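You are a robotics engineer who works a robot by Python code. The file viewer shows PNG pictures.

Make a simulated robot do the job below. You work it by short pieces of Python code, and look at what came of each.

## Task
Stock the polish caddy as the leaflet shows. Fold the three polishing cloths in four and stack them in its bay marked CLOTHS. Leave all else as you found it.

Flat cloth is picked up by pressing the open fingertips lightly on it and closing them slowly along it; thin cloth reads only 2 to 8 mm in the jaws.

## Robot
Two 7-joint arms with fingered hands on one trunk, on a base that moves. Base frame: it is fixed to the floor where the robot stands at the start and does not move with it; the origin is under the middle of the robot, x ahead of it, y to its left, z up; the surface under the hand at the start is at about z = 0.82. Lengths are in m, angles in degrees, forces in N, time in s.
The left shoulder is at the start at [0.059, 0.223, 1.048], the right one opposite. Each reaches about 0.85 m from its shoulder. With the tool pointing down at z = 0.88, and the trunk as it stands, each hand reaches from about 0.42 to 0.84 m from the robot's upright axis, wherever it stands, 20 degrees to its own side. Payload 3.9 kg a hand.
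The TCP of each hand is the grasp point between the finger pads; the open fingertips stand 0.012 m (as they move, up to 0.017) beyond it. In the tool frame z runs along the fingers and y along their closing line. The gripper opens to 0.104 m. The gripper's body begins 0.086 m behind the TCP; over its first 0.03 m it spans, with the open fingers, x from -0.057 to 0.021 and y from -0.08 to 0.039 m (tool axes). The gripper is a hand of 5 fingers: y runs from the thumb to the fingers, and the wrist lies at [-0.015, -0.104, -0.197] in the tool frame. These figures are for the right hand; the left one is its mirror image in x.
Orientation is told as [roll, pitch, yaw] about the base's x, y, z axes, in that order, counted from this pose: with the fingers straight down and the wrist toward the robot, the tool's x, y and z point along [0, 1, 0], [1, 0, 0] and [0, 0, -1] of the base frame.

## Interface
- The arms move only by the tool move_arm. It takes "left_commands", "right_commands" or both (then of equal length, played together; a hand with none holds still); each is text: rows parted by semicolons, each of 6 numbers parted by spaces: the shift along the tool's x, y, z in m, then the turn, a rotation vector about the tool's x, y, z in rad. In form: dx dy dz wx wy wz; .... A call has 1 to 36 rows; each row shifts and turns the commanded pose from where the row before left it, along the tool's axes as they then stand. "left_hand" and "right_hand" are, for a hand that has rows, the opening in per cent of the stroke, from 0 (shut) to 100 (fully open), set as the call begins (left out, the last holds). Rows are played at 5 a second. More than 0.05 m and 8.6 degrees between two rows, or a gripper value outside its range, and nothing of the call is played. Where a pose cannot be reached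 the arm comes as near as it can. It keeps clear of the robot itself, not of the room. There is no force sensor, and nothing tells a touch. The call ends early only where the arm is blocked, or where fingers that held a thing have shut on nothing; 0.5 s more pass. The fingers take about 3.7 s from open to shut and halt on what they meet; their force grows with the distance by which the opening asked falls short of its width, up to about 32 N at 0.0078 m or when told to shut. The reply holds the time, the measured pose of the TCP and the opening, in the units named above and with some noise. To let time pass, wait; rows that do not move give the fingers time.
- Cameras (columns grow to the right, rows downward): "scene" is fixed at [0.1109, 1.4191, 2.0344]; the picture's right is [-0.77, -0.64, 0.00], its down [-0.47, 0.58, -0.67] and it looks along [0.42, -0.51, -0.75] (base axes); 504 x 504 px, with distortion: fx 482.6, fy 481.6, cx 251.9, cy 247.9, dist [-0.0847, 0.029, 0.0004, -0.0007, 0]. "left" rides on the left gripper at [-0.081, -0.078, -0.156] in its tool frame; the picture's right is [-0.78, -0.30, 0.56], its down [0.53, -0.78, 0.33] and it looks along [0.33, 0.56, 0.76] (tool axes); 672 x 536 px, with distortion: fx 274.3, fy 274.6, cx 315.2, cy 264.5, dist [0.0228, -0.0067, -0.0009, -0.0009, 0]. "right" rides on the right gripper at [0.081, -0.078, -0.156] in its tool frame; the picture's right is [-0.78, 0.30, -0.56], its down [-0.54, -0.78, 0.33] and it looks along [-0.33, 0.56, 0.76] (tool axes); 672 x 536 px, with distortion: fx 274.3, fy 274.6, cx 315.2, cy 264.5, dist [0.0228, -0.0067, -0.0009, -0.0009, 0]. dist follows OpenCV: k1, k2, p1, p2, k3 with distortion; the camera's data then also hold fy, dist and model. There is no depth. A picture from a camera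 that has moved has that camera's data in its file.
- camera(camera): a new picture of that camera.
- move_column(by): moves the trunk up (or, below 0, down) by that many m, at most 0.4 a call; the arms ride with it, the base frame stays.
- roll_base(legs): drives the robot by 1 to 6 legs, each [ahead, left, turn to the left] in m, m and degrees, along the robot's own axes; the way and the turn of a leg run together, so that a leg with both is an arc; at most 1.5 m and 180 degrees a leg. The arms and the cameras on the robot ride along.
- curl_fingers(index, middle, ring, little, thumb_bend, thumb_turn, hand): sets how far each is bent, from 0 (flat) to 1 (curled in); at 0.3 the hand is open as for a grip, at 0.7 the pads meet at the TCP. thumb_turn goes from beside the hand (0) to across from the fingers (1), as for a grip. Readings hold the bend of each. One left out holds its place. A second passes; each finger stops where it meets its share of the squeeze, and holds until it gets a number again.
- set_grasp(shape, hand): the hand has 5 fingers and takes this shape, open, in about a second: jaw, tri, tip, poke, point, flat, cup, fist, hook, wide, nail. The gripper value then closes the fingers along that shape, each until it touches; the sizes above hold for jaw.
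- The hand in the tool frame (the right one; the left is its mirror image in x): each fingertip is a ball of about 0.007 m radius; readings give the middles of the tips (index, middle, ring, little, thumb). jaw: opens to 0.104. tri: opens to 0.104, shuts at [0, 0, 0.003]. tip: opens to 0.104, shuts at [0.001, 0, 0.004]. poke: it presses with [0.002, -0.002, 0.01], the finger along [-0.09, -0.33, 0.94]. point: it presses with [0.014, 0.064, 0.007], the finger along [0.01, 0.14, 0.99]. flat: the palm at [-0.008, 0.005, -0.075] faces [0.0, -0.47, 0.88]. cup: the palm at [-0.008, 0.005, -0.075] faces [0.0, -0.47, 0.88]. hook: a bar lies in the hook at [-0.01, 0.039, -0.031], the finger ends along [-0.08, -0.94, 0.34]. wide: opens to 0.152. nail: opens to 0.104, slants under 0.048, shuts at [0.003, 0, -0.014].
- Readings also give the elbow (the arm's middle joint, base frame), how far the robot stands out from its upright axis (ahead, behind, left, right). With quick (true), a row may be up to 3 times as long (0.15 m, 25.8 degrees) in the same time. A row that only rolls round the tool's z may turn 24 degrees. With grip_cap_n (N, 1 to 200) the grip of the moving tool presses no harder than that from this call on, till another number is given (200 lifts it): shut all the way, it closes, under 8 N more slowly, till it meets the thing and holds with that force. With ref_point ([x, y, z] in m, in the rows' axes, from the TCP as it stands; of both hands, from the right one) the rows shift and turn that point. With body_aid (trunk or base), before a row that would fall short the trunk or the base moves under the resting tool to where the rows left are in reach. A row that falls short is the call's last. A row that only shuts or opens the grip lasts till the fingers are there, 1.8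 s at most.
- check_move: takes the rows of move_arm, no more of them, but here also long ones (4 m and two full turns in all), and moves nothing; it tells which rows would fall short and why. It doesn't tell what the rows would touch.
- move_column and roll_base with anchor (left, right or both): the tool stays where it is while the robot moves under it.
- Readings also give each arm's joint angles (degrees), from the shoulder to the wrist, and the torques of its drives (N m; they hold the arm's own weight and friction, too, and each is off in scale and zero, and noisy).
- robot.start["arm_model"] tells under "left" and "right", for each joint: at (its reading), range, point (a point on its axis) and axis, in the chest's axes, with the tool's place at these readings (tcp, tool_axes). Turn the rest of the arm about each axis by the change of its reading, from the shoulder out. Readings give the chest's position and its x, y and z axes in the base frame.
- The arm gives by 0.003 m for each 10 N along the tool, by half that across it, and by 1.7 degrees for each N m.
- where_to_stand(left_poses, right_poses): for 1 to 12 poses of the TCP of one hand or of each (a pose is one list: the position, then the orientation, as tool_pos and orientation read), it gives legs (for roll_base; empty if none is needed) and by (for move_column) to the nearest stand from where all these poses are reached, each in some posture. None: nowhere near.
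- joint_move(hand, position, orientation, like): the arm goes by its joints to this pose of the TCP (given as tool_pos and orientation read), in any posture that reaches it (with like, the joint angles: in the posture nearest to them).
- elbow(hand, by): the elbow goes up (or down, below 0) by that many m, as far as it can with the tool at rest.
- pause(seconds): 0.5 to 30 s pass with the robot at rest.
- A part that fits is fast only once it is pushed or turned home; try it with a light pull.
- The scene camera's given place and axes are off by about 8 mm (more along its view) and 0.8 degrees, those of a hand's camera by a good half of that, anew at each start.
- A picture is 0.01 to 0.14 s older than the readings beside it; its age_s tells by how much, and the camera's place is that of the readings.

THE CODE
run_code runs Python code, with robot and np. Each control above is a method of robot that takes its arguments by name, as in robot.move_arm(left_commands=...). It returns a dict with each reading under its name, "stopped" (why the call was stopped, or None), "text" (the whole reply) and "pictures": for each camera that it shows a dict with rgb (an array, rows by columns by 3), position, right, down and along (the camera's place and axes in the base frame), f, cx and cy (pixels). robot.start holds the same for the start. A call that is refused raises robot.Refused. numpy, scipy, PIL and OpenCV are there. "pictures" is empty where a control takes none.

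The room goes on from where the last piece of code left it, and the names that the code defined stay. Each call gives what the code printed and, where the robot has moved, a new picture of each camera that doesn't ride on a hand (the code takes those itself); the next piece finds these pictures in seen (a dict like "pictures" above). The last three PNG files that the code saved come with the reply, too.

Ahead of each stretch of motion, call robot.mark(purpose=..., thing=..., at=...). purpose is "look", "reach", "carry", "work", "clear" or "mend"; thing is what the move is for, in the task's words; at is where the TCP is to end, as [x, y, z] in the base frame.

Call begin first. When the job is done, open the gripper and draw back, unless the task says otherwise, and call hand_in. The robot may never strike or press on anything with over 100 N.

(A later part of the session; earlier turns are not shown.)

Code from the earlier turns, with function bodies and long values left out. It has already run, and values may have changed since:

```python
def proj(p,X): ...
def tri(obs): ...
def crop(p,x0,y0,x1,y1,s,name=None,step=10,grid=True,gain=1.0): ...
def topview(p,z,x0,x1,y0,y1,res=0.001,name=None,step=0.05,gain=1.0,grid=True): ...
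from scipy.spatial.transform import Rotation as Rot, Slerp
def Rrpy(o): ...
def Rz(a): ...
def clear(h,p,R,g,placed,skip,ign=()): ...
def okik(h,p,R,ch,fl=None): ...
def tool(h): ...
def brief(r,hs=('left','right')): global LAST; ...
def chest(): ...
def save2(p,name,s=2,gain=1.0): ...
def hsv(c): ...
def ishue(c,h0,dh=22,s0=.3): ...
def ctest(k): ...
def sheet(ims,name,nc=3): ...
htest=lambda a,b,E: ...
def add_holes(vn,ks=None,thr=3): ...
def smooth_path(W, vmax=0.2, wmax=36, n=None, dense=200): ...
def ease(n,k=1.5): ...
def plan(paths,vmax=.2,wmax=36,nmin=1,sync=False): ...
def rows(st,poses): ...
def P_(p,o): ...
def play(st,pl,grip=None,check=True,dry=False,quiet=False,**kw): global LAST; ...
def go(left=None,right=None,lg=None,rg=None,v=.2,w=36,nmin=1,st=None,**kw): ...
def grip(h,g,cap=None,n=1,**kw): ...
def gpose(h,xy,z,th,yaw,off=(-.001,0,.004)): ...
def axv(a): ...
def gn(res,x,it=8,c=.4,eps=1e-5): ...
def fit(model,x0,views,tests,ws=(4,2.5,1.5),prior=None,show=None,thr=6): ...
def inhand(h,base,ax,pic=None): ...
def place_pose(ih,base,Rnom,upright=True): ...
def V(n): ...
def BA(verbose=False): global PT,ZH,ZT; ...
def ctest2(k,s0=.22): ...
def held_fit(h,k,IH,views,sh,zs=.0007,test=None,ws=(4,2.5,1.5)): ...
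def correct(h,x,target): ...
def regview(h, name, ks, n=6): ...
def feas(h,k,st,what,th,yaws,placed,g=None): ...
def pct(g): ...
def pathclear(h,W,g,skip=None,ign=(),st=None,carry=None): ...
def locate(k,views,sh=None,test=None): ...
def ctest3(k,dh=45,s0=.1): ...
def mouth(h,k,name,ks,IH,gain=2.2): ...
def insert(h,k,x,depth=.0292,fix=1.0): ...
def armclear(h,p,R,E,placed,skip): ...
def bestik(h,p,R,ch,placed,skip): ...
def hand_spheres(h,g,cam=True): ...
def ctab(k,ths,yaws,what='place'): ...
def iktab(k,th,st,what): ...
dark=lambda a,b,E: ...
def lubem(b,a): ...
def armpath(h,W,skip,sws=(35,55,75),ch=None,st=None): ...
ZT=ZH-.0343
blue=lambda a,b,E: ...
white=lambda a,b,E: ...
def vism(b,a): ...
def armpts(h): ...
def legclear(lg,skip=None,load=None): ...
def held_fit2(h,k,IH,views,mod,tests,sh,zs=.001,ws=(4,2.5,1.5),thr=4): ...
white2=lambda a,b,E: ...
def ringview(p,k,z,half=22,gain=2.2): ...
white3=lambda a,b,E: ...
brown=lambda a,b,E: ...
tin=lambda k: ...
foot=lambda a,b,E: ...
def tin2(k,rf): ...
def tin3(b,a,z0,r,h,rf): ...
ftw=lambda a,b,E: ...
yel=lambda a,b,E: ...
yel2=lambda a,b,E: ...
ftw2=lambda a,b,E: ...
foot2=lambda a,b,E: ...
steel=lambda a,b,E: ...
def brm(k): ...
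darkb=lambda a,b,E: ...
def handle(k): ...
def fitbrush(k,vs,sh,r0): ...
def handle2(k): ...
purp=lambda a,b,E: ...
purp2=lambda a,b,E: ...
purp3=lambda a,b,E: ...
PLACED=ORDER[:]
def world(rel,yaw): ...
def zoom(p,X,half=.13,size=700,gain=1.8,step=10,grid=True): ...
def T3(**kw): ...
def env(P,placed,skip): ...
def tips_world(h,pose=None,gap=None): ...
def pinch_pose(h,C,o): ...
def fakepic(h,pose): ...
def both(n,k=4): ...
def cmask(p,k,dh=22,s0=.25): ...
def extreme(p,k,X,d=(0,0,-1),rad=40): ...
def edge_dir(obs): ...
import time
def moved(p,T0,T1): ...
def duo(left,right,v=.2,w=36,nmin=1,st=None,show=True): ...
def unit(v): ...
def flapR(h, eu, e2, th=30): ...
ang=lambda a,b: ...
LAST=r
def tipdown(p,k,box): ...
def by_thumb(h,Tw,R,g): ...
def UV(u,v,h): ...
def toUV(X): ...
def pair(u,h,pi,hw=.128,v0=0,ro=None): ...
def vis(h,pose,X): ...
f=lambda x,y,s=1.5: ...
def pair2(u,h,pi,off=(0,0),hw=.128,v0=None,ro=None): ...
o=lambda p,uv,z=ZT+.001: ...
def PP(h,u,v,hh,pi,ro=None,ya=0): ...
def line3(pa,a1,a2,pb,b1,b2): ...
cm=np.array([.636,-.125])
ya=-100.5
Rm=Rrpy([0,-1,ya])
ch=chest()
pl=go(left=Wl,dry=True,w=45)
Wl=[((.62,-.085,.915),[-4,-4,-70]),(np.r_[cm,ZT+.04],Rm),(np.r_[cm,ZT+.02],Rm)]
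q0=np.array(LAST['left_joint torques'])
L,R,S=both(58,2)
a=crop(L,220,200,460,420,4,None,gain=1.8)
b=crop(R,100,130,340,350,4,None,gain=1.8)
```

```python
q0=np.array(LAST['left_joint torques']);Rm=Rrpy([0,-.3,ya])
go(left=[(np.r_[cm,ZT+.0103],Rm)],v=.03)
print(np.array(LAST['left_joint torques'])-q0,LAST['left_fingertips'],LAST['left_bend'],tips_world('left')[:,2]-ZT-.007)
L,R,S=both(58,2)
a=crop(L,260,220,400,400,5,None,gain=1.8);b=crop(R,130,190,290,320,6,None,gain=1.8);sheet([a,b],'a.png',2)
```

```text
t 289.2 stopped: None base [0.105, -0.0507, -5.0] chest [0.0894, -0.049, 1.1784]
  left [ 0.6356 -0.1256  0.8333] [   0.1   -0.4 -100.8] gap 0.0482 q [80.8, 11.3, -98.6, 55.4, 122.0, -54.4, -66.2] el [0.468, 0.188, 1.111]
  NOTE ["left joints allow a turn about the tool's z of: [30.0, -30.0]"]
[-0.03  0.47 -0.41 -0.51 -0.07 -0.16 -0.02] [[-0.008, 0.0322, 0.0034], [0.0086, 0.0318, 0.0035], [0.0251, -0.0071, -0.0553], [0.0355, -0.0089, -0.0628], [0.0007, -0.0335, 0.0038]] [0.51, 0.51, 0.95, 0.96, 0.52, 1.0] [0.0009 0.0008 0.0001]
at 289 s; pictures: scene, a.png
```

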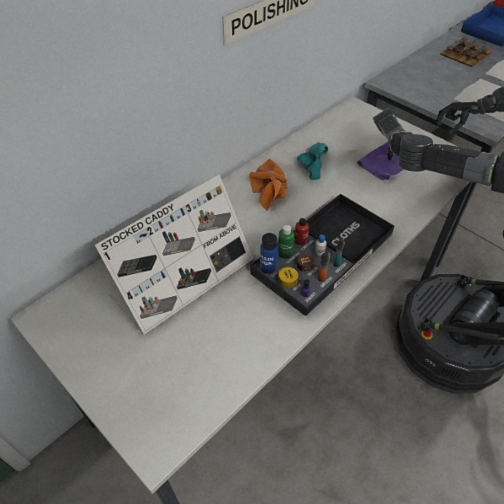

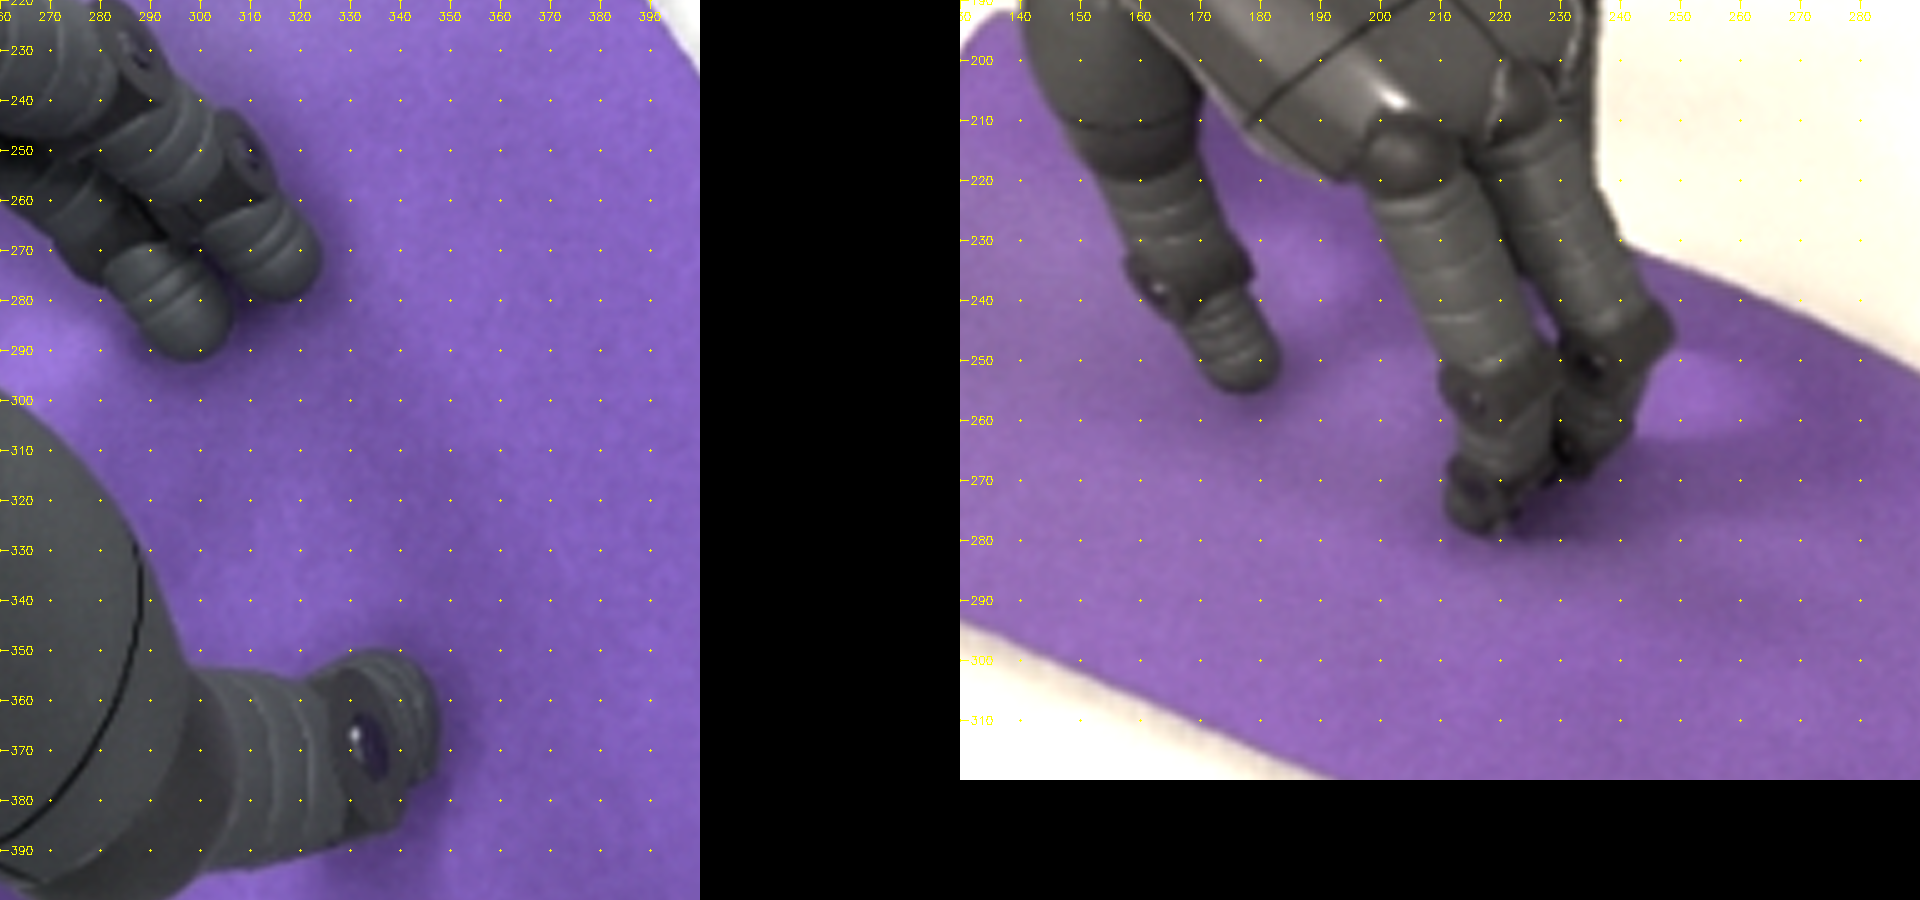

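```python
def jac(h):
    m=robot.start['arm_model'][h];q=np.array(LAST[h+'_joint angles']);Rr=np.eye(3);t=np.zeros(3);ax=[];pt=[]
    for i in range(7):
        a=Rr@np.array(m['axis'][i]);p=Rr@np.array(m['point'][i])+t;ax.append(a);pt.append(p)
        Q=Rot.from_rotvec(unit(a)*np.radians(q[i]-m['at'][i])).as_matrix();Rr=Q@Rr;t=Q@(t-p)+p
    tcp=Rr@np.array(m['tcp'])+t;cp,cR=chest()
    return np.array([cR@np.cross(a,tcp-p) for a,p in zip(ax,pt)]),cR@tcp+cp
def tq(h): return np.array(LAST[h+'_joint torques'])
def force(h,t0):
    J,_=jac(h);return -np.linalg.lstsq(J,tq(h)-t0,rcond=None)[0]
print(jac('left')[0][:,2],jac('left')[1])
t0=tq('left')
r=robot.move_arm(left_commands='0 0 0.002 0 0 0');brief(r,('left',))
print(tq('left')-t0,force('left',t0),LAST['left_fingertips'],LAST['left_bend'],tips_world('left')[:,2]-ZT-.007)
```

```text
[ 0.5122 -0.0478  0.3428  0.037   0.0875  0.032   0.009 ] [ 0.6354 -0.1272  0.8343]
t 289.6 stopped: None base [0.105, -0.0507, -5.0] chest [0.0891, -0.0489, 1.1785]
  left [ 0.6359 -0.1258  0.8328] [   0.1   -0.4 -100.8] gap 0.0483 q [80.7, 11.1, -98.5, 55.2, 122.0, -54.4, -66.3] el [0.468, 0.188, 1.111]
  NOTE ["left joints allow a turn about the tool's z of: [30.0, -30.0]"]
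[-1.31 -0.08 -0.32  0.24 -0.18  0.05  0.04] [0.2346 0.5125 2.082 ] [[-0.008, 0.0322, 0.0034], [0.0086, 0.0318, 0.0035], [0.0251, -0.0071, -0.0553], [0.0355, -0.0089, -0.0628], [0.0012, -0.0328, 0.0027]] [0.51, 0.51, 0.95, 0.96, 0.52, 1.0] [0.0003 0.0002 0.0006]
at 290 s; pictures: scene
```

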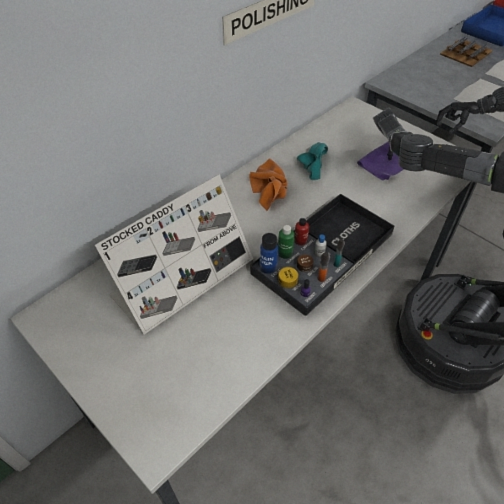

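```python
robot.mark(purpose='work',thing='purple polishing cloth (second fold)',at=[.636,-.125,1.02])
r=robot.move_arm(left_commands='0 0 0.001 0 0 0;'+';'.join(['0 0 0 0 0 0']*9),left_hand=0,grip_cap_n=20);brief(r,('left',))
print(tq('left')-t0,force('left',t0),LAST['left_fingertips'],LAST['left_bend'])
L,R,S=both(59,2)
a=crop(L,220,160,520,460,3.2,None,gain=1.8);b=crop(R,40,130,340,400,3.2,None,gain=1.8);sheet([a,b],'a.png',2)
```

```text
t 293.8 stopped: None base [0.105, -0.0507, -5.0] chest [0.0886, -0.0488, 1.1784]
  left [ 0.6356 -0.1254  0.833 ] [   0.2   -0.4 -100.8] gap 0.0 q [80.7, 11.2, -98.4, 55.2, 121.9, -54.4, -66.4] el [0.468, 0.188, 1.11]
  NOTE ["left joints allow a turn about the tool's z of: [30.0, -30.0]"]
[-2.59  0.12 -1.64  0.46 -0.35  0.09  0.02] [0.7008 0.1583 4.5954] [[-0.0094, 0.001, 0.0038], [0.0061, 0.0048, 0.0029], [0.0251, -0.0041, -0.0661], [0.0372, -0.0041, -0.0709], [0.0006, -0.0091, 0.0018]] [0.71, 0.71, 1.0, 1.0, 0.69, 1.0]
at 294 s; pictures: scene, a.png
```

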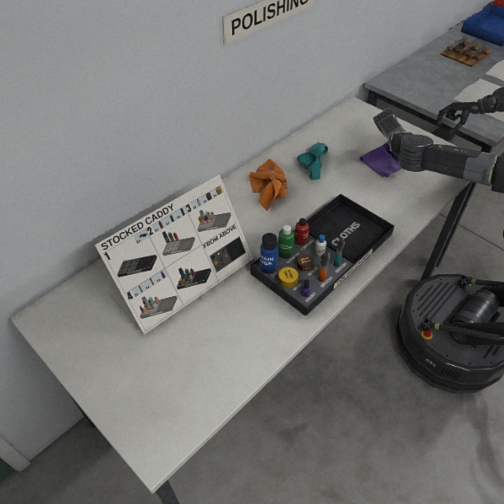

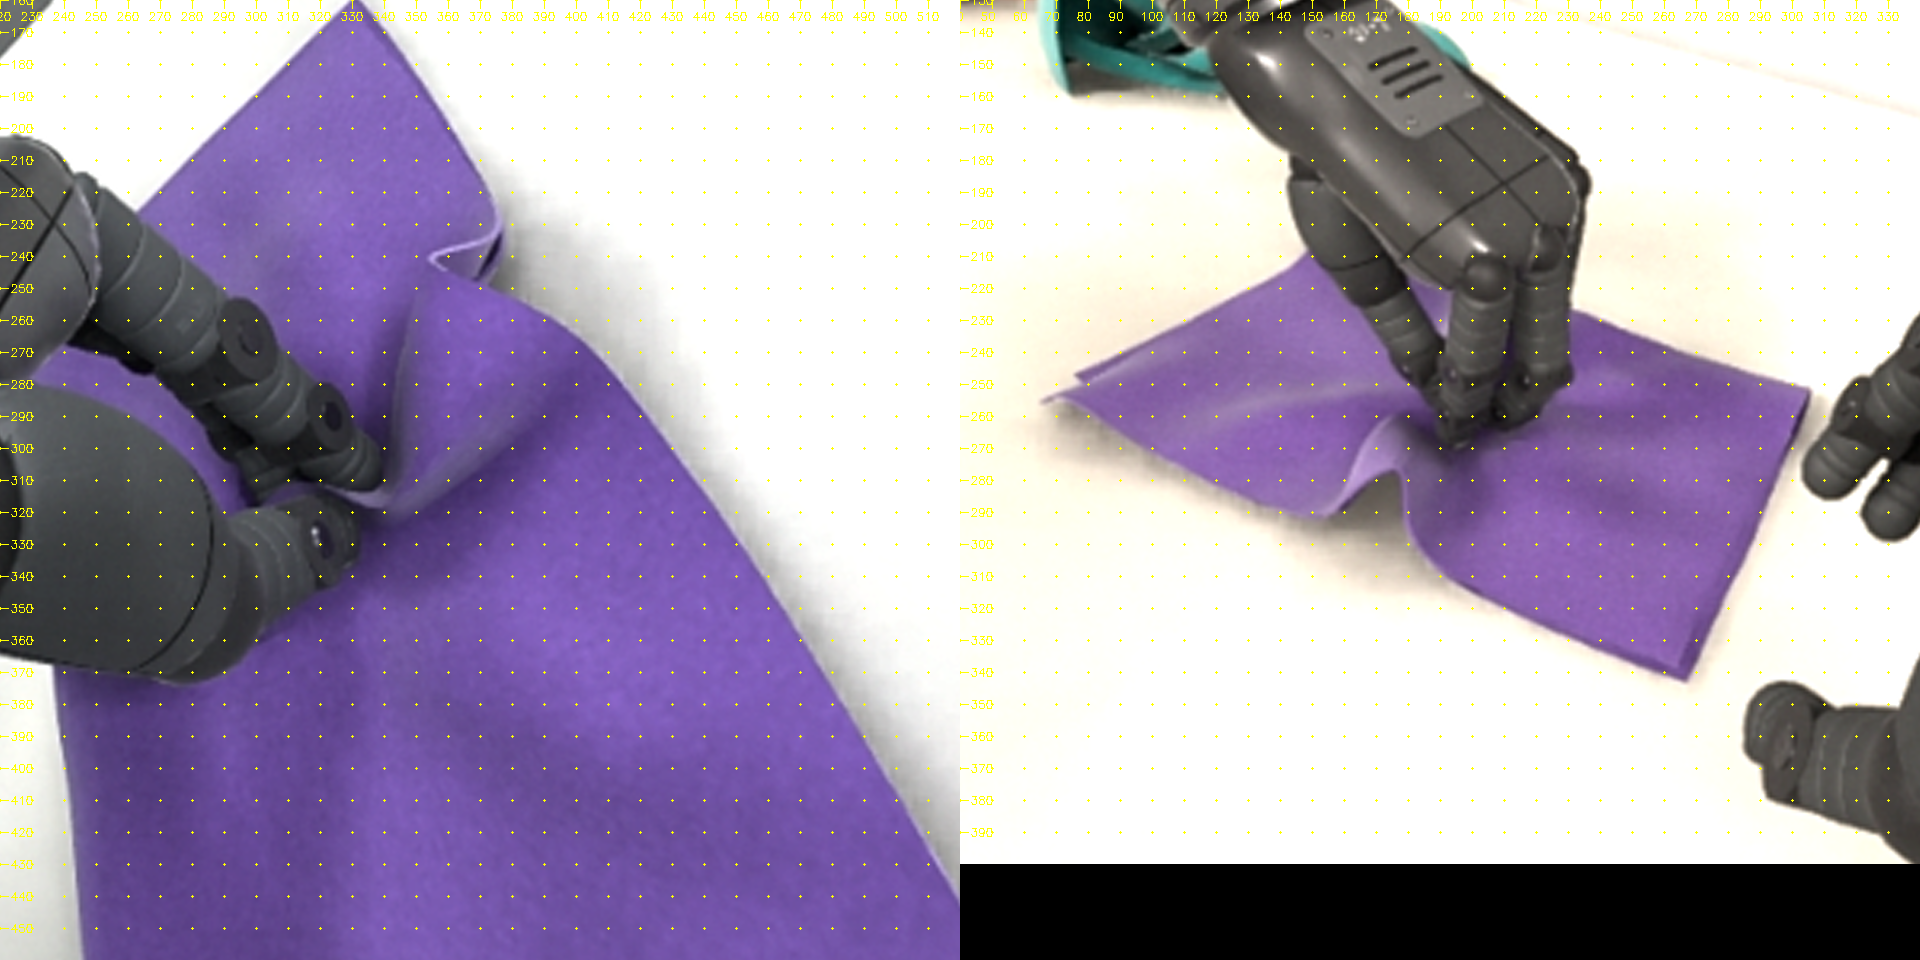

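```python
go(left=[(np.r_[cm,ZT+.19],Rm)],v=.11)
time.sleep(.8)
L,R,S=both(60,1)
save2(L,'a.png',1.5);save2(R,'b.png',1.5);crop(S,330,60,504,240,5,'c.png')
```

```text
t 296.2 stopped: None base [0.105, -0.0507, -5.0] chest [0.0895, -0.049, 1.1773]
  left [ 0.6358 -0.125   1.0085] [   0.1   -0.3 -100.4] gap 0.0 q [98.6, 14.8, -96.2, 63.5, 127.1, -64.3, -54.3] el [0.472, 0.208, 1.211]
  NOTE ["left joints allow a turn about the tool's z of: [40.0, -140.0]"]
at 297 s; pictures: scene, a.png, b.png, c.png
```

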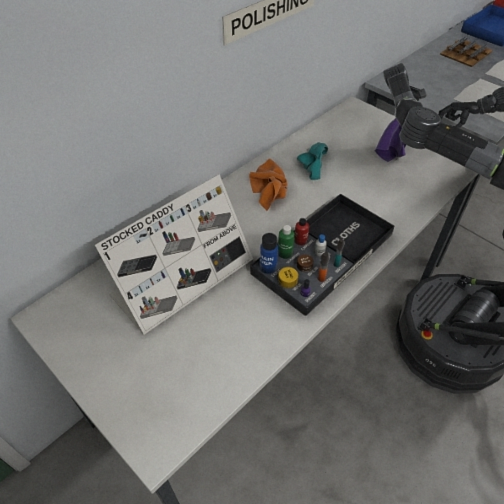

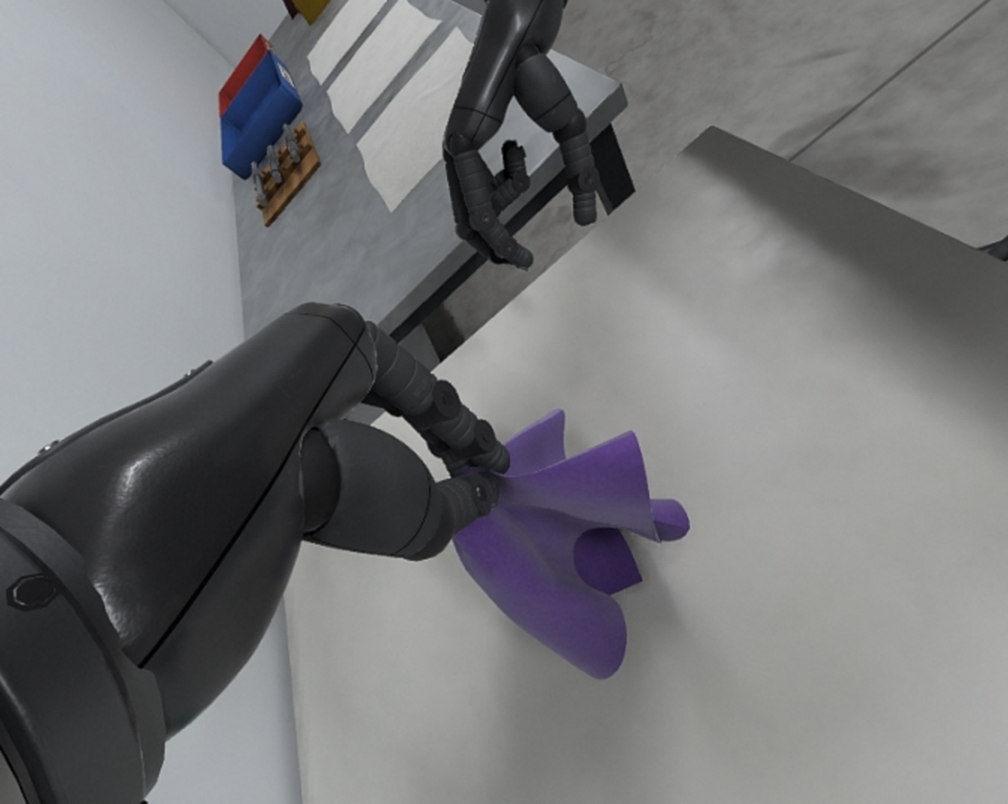

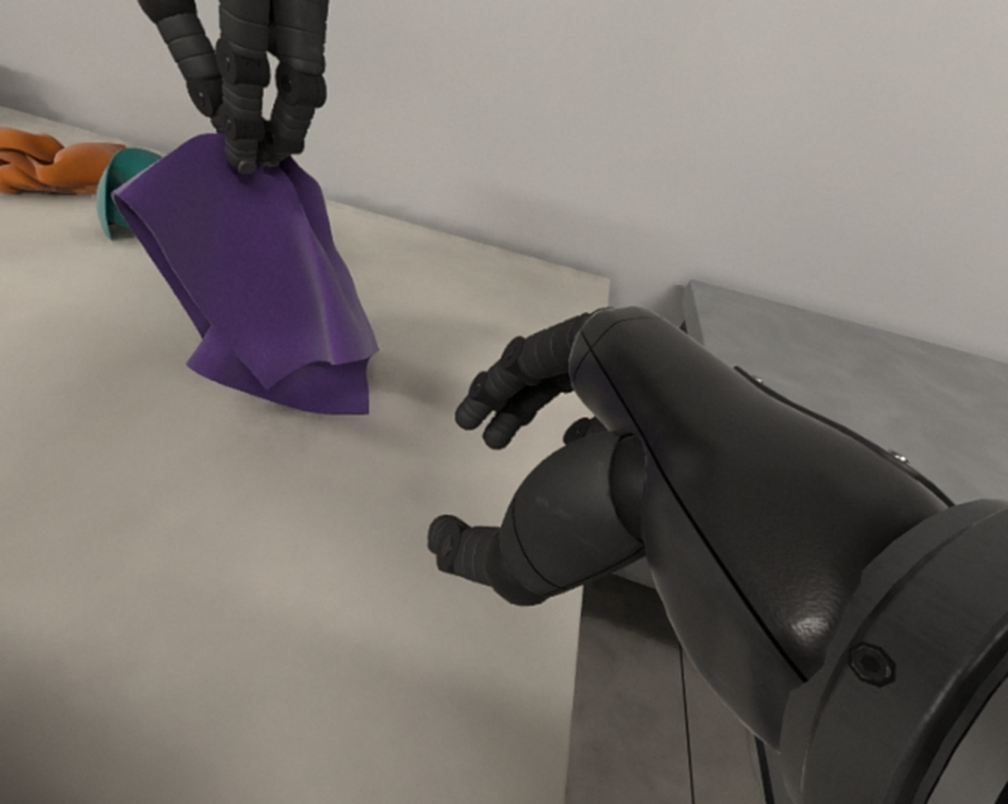

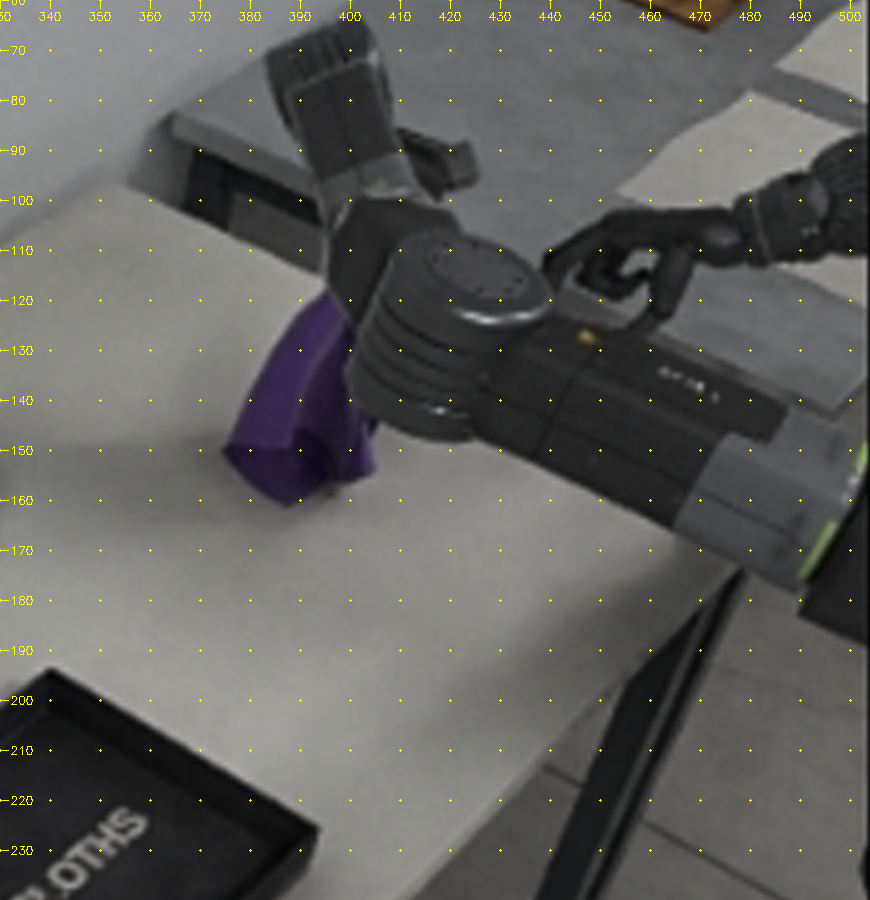

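```python
time.sleep(1)
L,R,S=both(60,2)
a=crop(L,280,250,480,470,4.5,None,gain=2.2);b=crop(R,60,70,270,290,4.5,None,gain=2.2);sheet([a,b],'a.png',2)
```

```text
at 297 s; pictures: a.png
```

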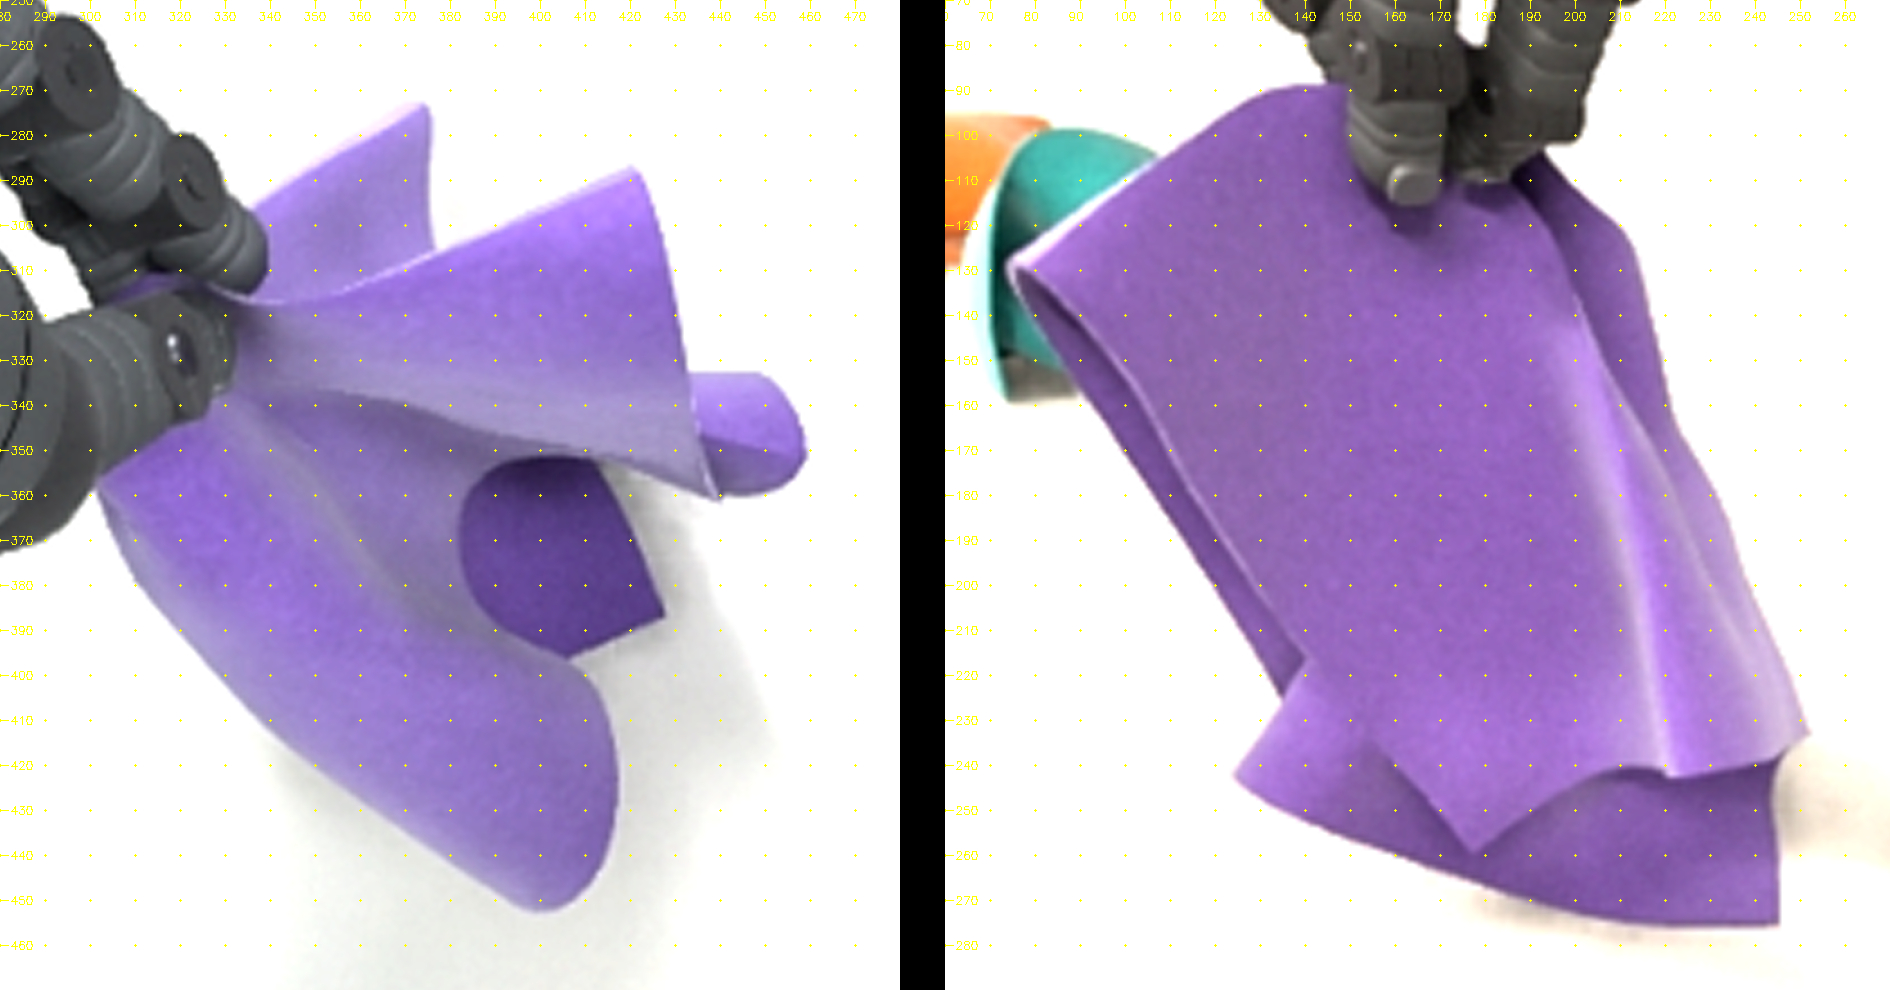

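```python
Lp={'a':(375,273),'b':(420,287),'c':(439,361),'d':(459,347),'e':(427.5,387),'f':(402,452)}
Rp={'ridge':(75,128),'c1':(177.5,259),'lobe':(222,242),'c2':(252,233),'c3':(125,243),'c4':(245,275.5)}
tp,tR=tool('left')
for k,u in Rp.items():
    for j,v in Lp.items():
        X,e=tri([(L,np.array(v,float)),(R,np.array(u,float))]);er=np.abs(np.array(e)).max()
        if er<9: print(k,j,((X-tp)@tR).round(3),X[2]-ZT,er,proj(S,X).round())
```

```text
ridge b [-0.066 -0.016  0.012] 0.1734220913947172 0.2 [416. 129.]
ridge c [-0.049 -0.052  0.027] 0.1583565396507901 7.4 [405. 134.]
ridge e [-0.038 -0.062  0.032] 0.15382106833154796 0.7 [400. 135.]
c1 b [-0.055  0.027  0.122] 0.06417436430495282 2.5 [413. 148.]
c1 e [ 0.005 -0.047  0.208] -0.02245017693665008 3.7 [384. 165.]
lobe a [-0.026  0.058  0.107] 0.07933356839773031 1.2 [413. 138.]
c3 c [-0.042 -0.042  0.136] 0.049457172620509526 8.5 [399. 156.]
c3 d [-0.056 -0.035  0.129] 0.056535196651115394 2.3 [403. 156.]
c4 a [-0.019  0.079  0.149] 0.037768832710659894 0.1 [412. 144.]
at 297 s; pictures: none, as the robot has not moved
```

```python
a=topview(V('L46'),.863,.40,.72,.2,.55,res=.0005,gain=2.5);b=topview(V('R45'),.863,.40,.72,.2,.55,res=.0005,gain=2.5);sheet([a,b],'a.png',2)
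ch=chest()
for x,z in((.40,.99),(.44,.98),(.5,.95),(.56,.90),(.62,.85),(.69,.98),(.505,.85)):
    print(x,z,[round(okik('left',np.array([x,.365,z]),Rrpy([r_,p_,-5]),ch,0)) for r_,p_ in((0,0),(0,15),(0,30),(0,-15))])
```

```text
0.4 0.99 [7, 12, 12, 3]
0.44 0.98 [12, 19, 13, 7]
0.5 0.95 [21, 29, 30, 15]
0.56 0.9 [30, 30, 30, 27]
0.62 0.85 [30, 30, 30, 30]
0.69 0.98 [30, 30, 30, 30]
0.505 0.85 [27, 30, 30, 23]
at 297 s; pictures: a.png
```

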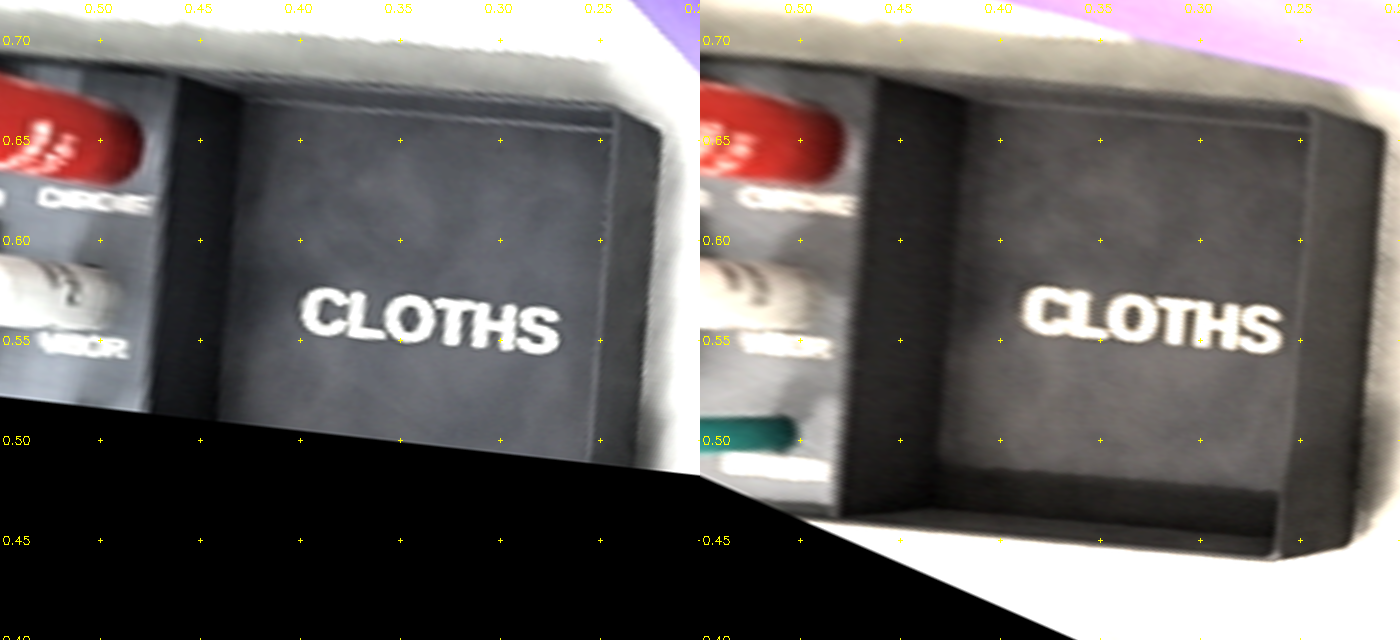

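```python
BC=np.array([.563,.362,.826])
def BP(u,v,h,pi,ya=0,ro=0): return pinch_pose('left',BC+Rz(-5)@np.array([u,v,h]),[ro,pi,-5+ya])
Wc=[((.54,.10,1.04),[0,3,-58]),BP(-.15,-.03,.215,8,-8),BP(-.145,0,.185,12)]
Wd=[BP(-.09,0,.125,18),BP(0,0,.07,24),BP(.05,0,.028,25)]
pathclear('left',Wc+Wd,0.0);armpath('left',Wc+Wd,None,sws=(55,75,90))
for g in(0,.02,.035): print(clear('left',*Wd[-1],g,PLACED,None))
pl=go(left=Wc+Wd,dry=True,v=.2,w=38);print([round(okik('left',p,R_,ch,0)) for p,R_ in pl['left']])
```

```text
hand -22 mm to caddy at 70/71
arm {55: (91, 10), 75: (99, -11), 90: (109, -105)}
(np.float64(-0.021775482555763868), 'caddy')
(np.float64(-0.026001665173170905), 'caddy')
(np.float64(-0.02682869786377382), 'caddy')
in reach, rows 23
[30, 30, 30, 30, 30, 30, 27, 23, 18, 15, 12, 10, 10, 11, 11, 14, 22, 27, 30, 30, 30, 30, 30]
at 297 s; pictures: scene
```

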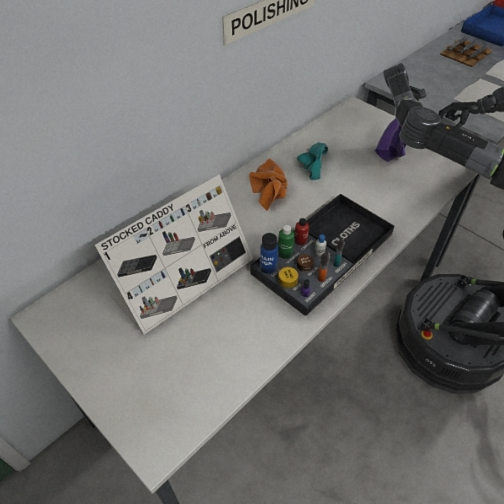

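```python
def bayclear(h,pose,g):
    Sx=hand_spheres(h,g);P=(Sx[:,:3]@pose[1].T+pose[0]-BC)@Rz(-5);out={}
    for nm,c,hs in(('front',(-.112,0,.0185),(.003,.115,.0185)),('back',(.112,0,.0185),(.003,.115,.0185)),('right',(0,-.111,.0185),(.115,.003,.0185)),('deck',(0,.22,.0185),(.115,.112,.0185)),('floor',(0,0,-.01),(.2,.2,.01))):
        out[nm]=round(float((np.linalg.norm(np.maximum(np.abs(P-c)-hs,0),axis=1)-Sx[:,3]).min())*1000)
    out['items']=round(clear(h,*pose,g,PLACED,None,ign=('caddy','table'))[0]*1000);return out
for g in(0,.02,.035): print(bayclear('left',Wd[-1],g))
print(bayclear('left',Wd[1],0),bayclear('left',Wd[0],0))
```

```text
{'front': 143, 'back': -4, 'right': 87, 'deck': 58, 'floor': 17, 'items': 76}
{'front': 136, 'back': -10, 'right': 88, 'deck': 58, 'floor': 12, 'items': 76}
{'front': 129, 'back': -9, 'right': 88, 'deck': 58, 'floor': 9, 'items': 76}
{'front': 101, 'back': 61, 'right': 97, 'deck': 78, 'floor': 59, 'items': 83} {'front': 81, 'back': 170, 'right': 125, 'deck': 121, 'floor': 114, 'items': 90}
at 297 s; pictures: none, as the robot has not moved
```

```python
for pi in(0,5,10,15):
    for u in(.04,.05): print(pi,u,[bayclear('left',BP(u,0,.026,pi),g)['back'] for g in(0,.02,.035)])
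```

```text
0 0.04 [21, 19, 18]
0 0.05 [14, 12, 11]
5 0.04 [17, 14, 14]
5 0.05 [9, 9, 6]
10 0.04 [13, 9, 8]
10 0.05 [5, 3, 2]
15 0.04 [10, 4, 3]
15 0.05 [1, -2, -2]
at 297 s; pictures: none, as the robot has not moved
```

```python
Wd=[BP(-.095,0,.125,12),BP(-.01,0,.07,8),BP(.04,0,.026,3)]
robot.mark(purpose='carry',thing='folded purple polishing cloth',at=[float(v) for v in Wd[-1][0]])
go(left=Wc,v=.2,w=38)
L,R,S=both(61,1)
crop(L,280,230,520,500,3.5,'a.png',gain=2)
go(left=Wd,v=.12)
L,R,S=both(62,2)
save2(L,'b.png',1.5);crop(S,300,170,420,290,7,'c.png',gain=1.5)
```

```text
t 301.6 stopped: None base [0.105, -0.0507, -5.0] chest [0.0871, -0.0465, 1.1787]
  left [0.42   0.3736 1.0144] [-0.1 12.  -4.8] gap 0.0 q [132.6, 111.4, -108.6, 128.3, 83.0, -90.2, 17.9] el [0.101, 0.489, 1.107]
  NOTE ["left joints allow a turn about the tool's z of: [150.0, -60.0]"]
t 306.4 stopped: None base [0.105, -0.0507, -5.0] chest [0.088, -0.0465, 1.1786]
  left [0.6035 0.359  0.8559] [ 0.1  2.9 -5.3] gap 0.0 q [101.5, 79.6, -122.5, 100.2, 67.8, -36.0, 33.1] el [0.252, 0.483, 1.18]
  NOTE ["left joints allow a turn about the tool's z of: [10.0, -160.0]"]
at 307 s; pictures: scene, a.png, b.png, c.png
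```

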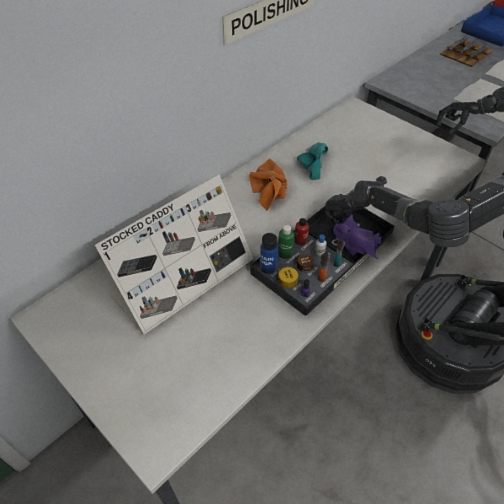

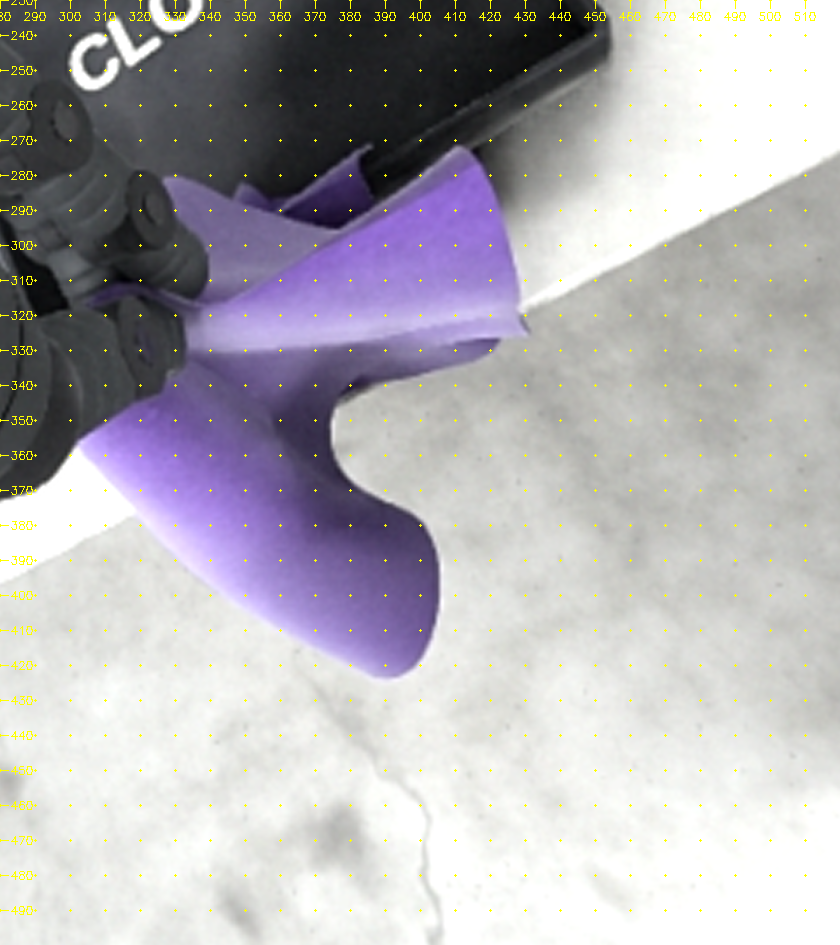

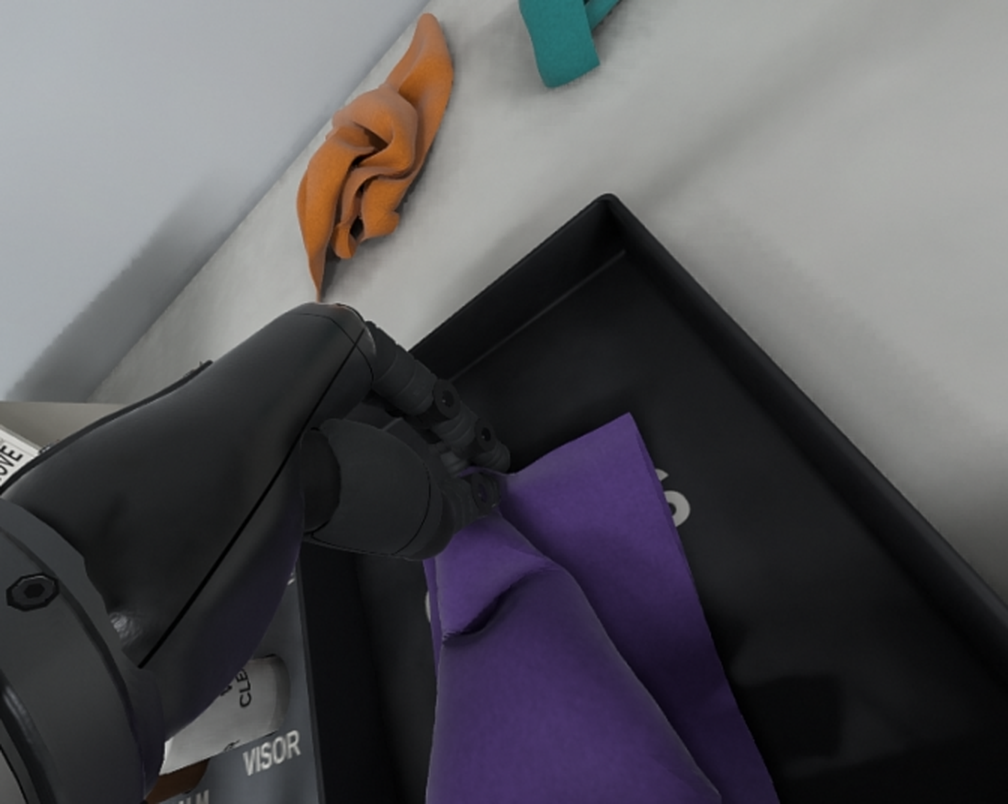

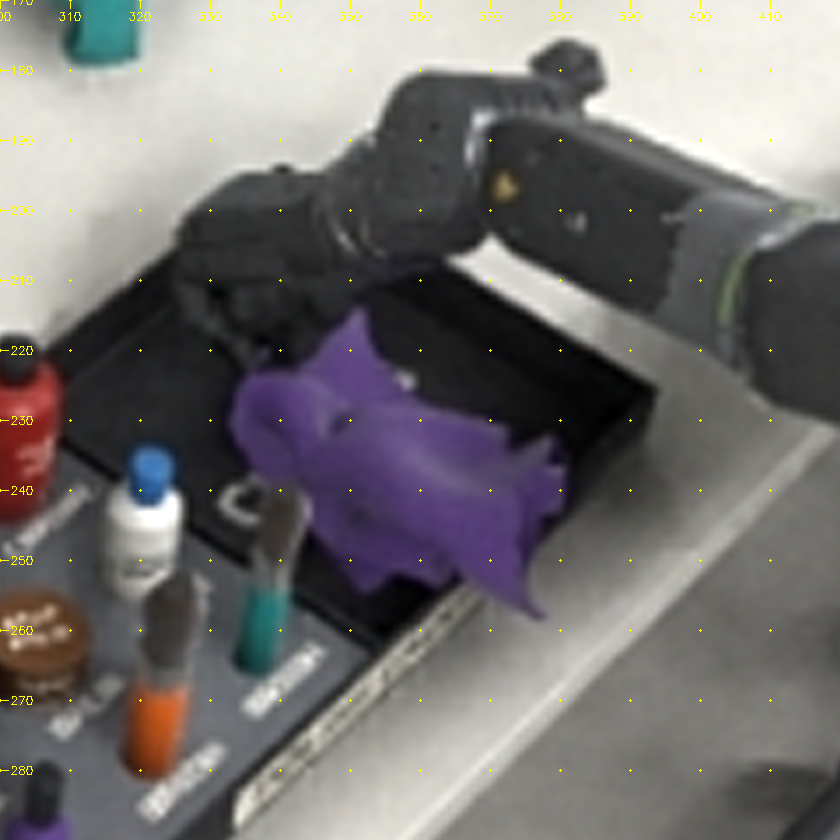

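```python
L,R,S=both(62,6)
a=topview(S,.85,.36,.72,.2,.55,res=.0005,gain=2.0);b=topview(L,.845,.36,.72,.2,.55,res=.0005,gain=2.2);sheet([a,b],'a.png',2)
crop(L,230,240,560,536,3.2,'b.png',gain=2.4,grid=False)
save2(R,'c.png',1.5)
```

```text
at 307 s; pictures: a.png, b.png, c.png
```

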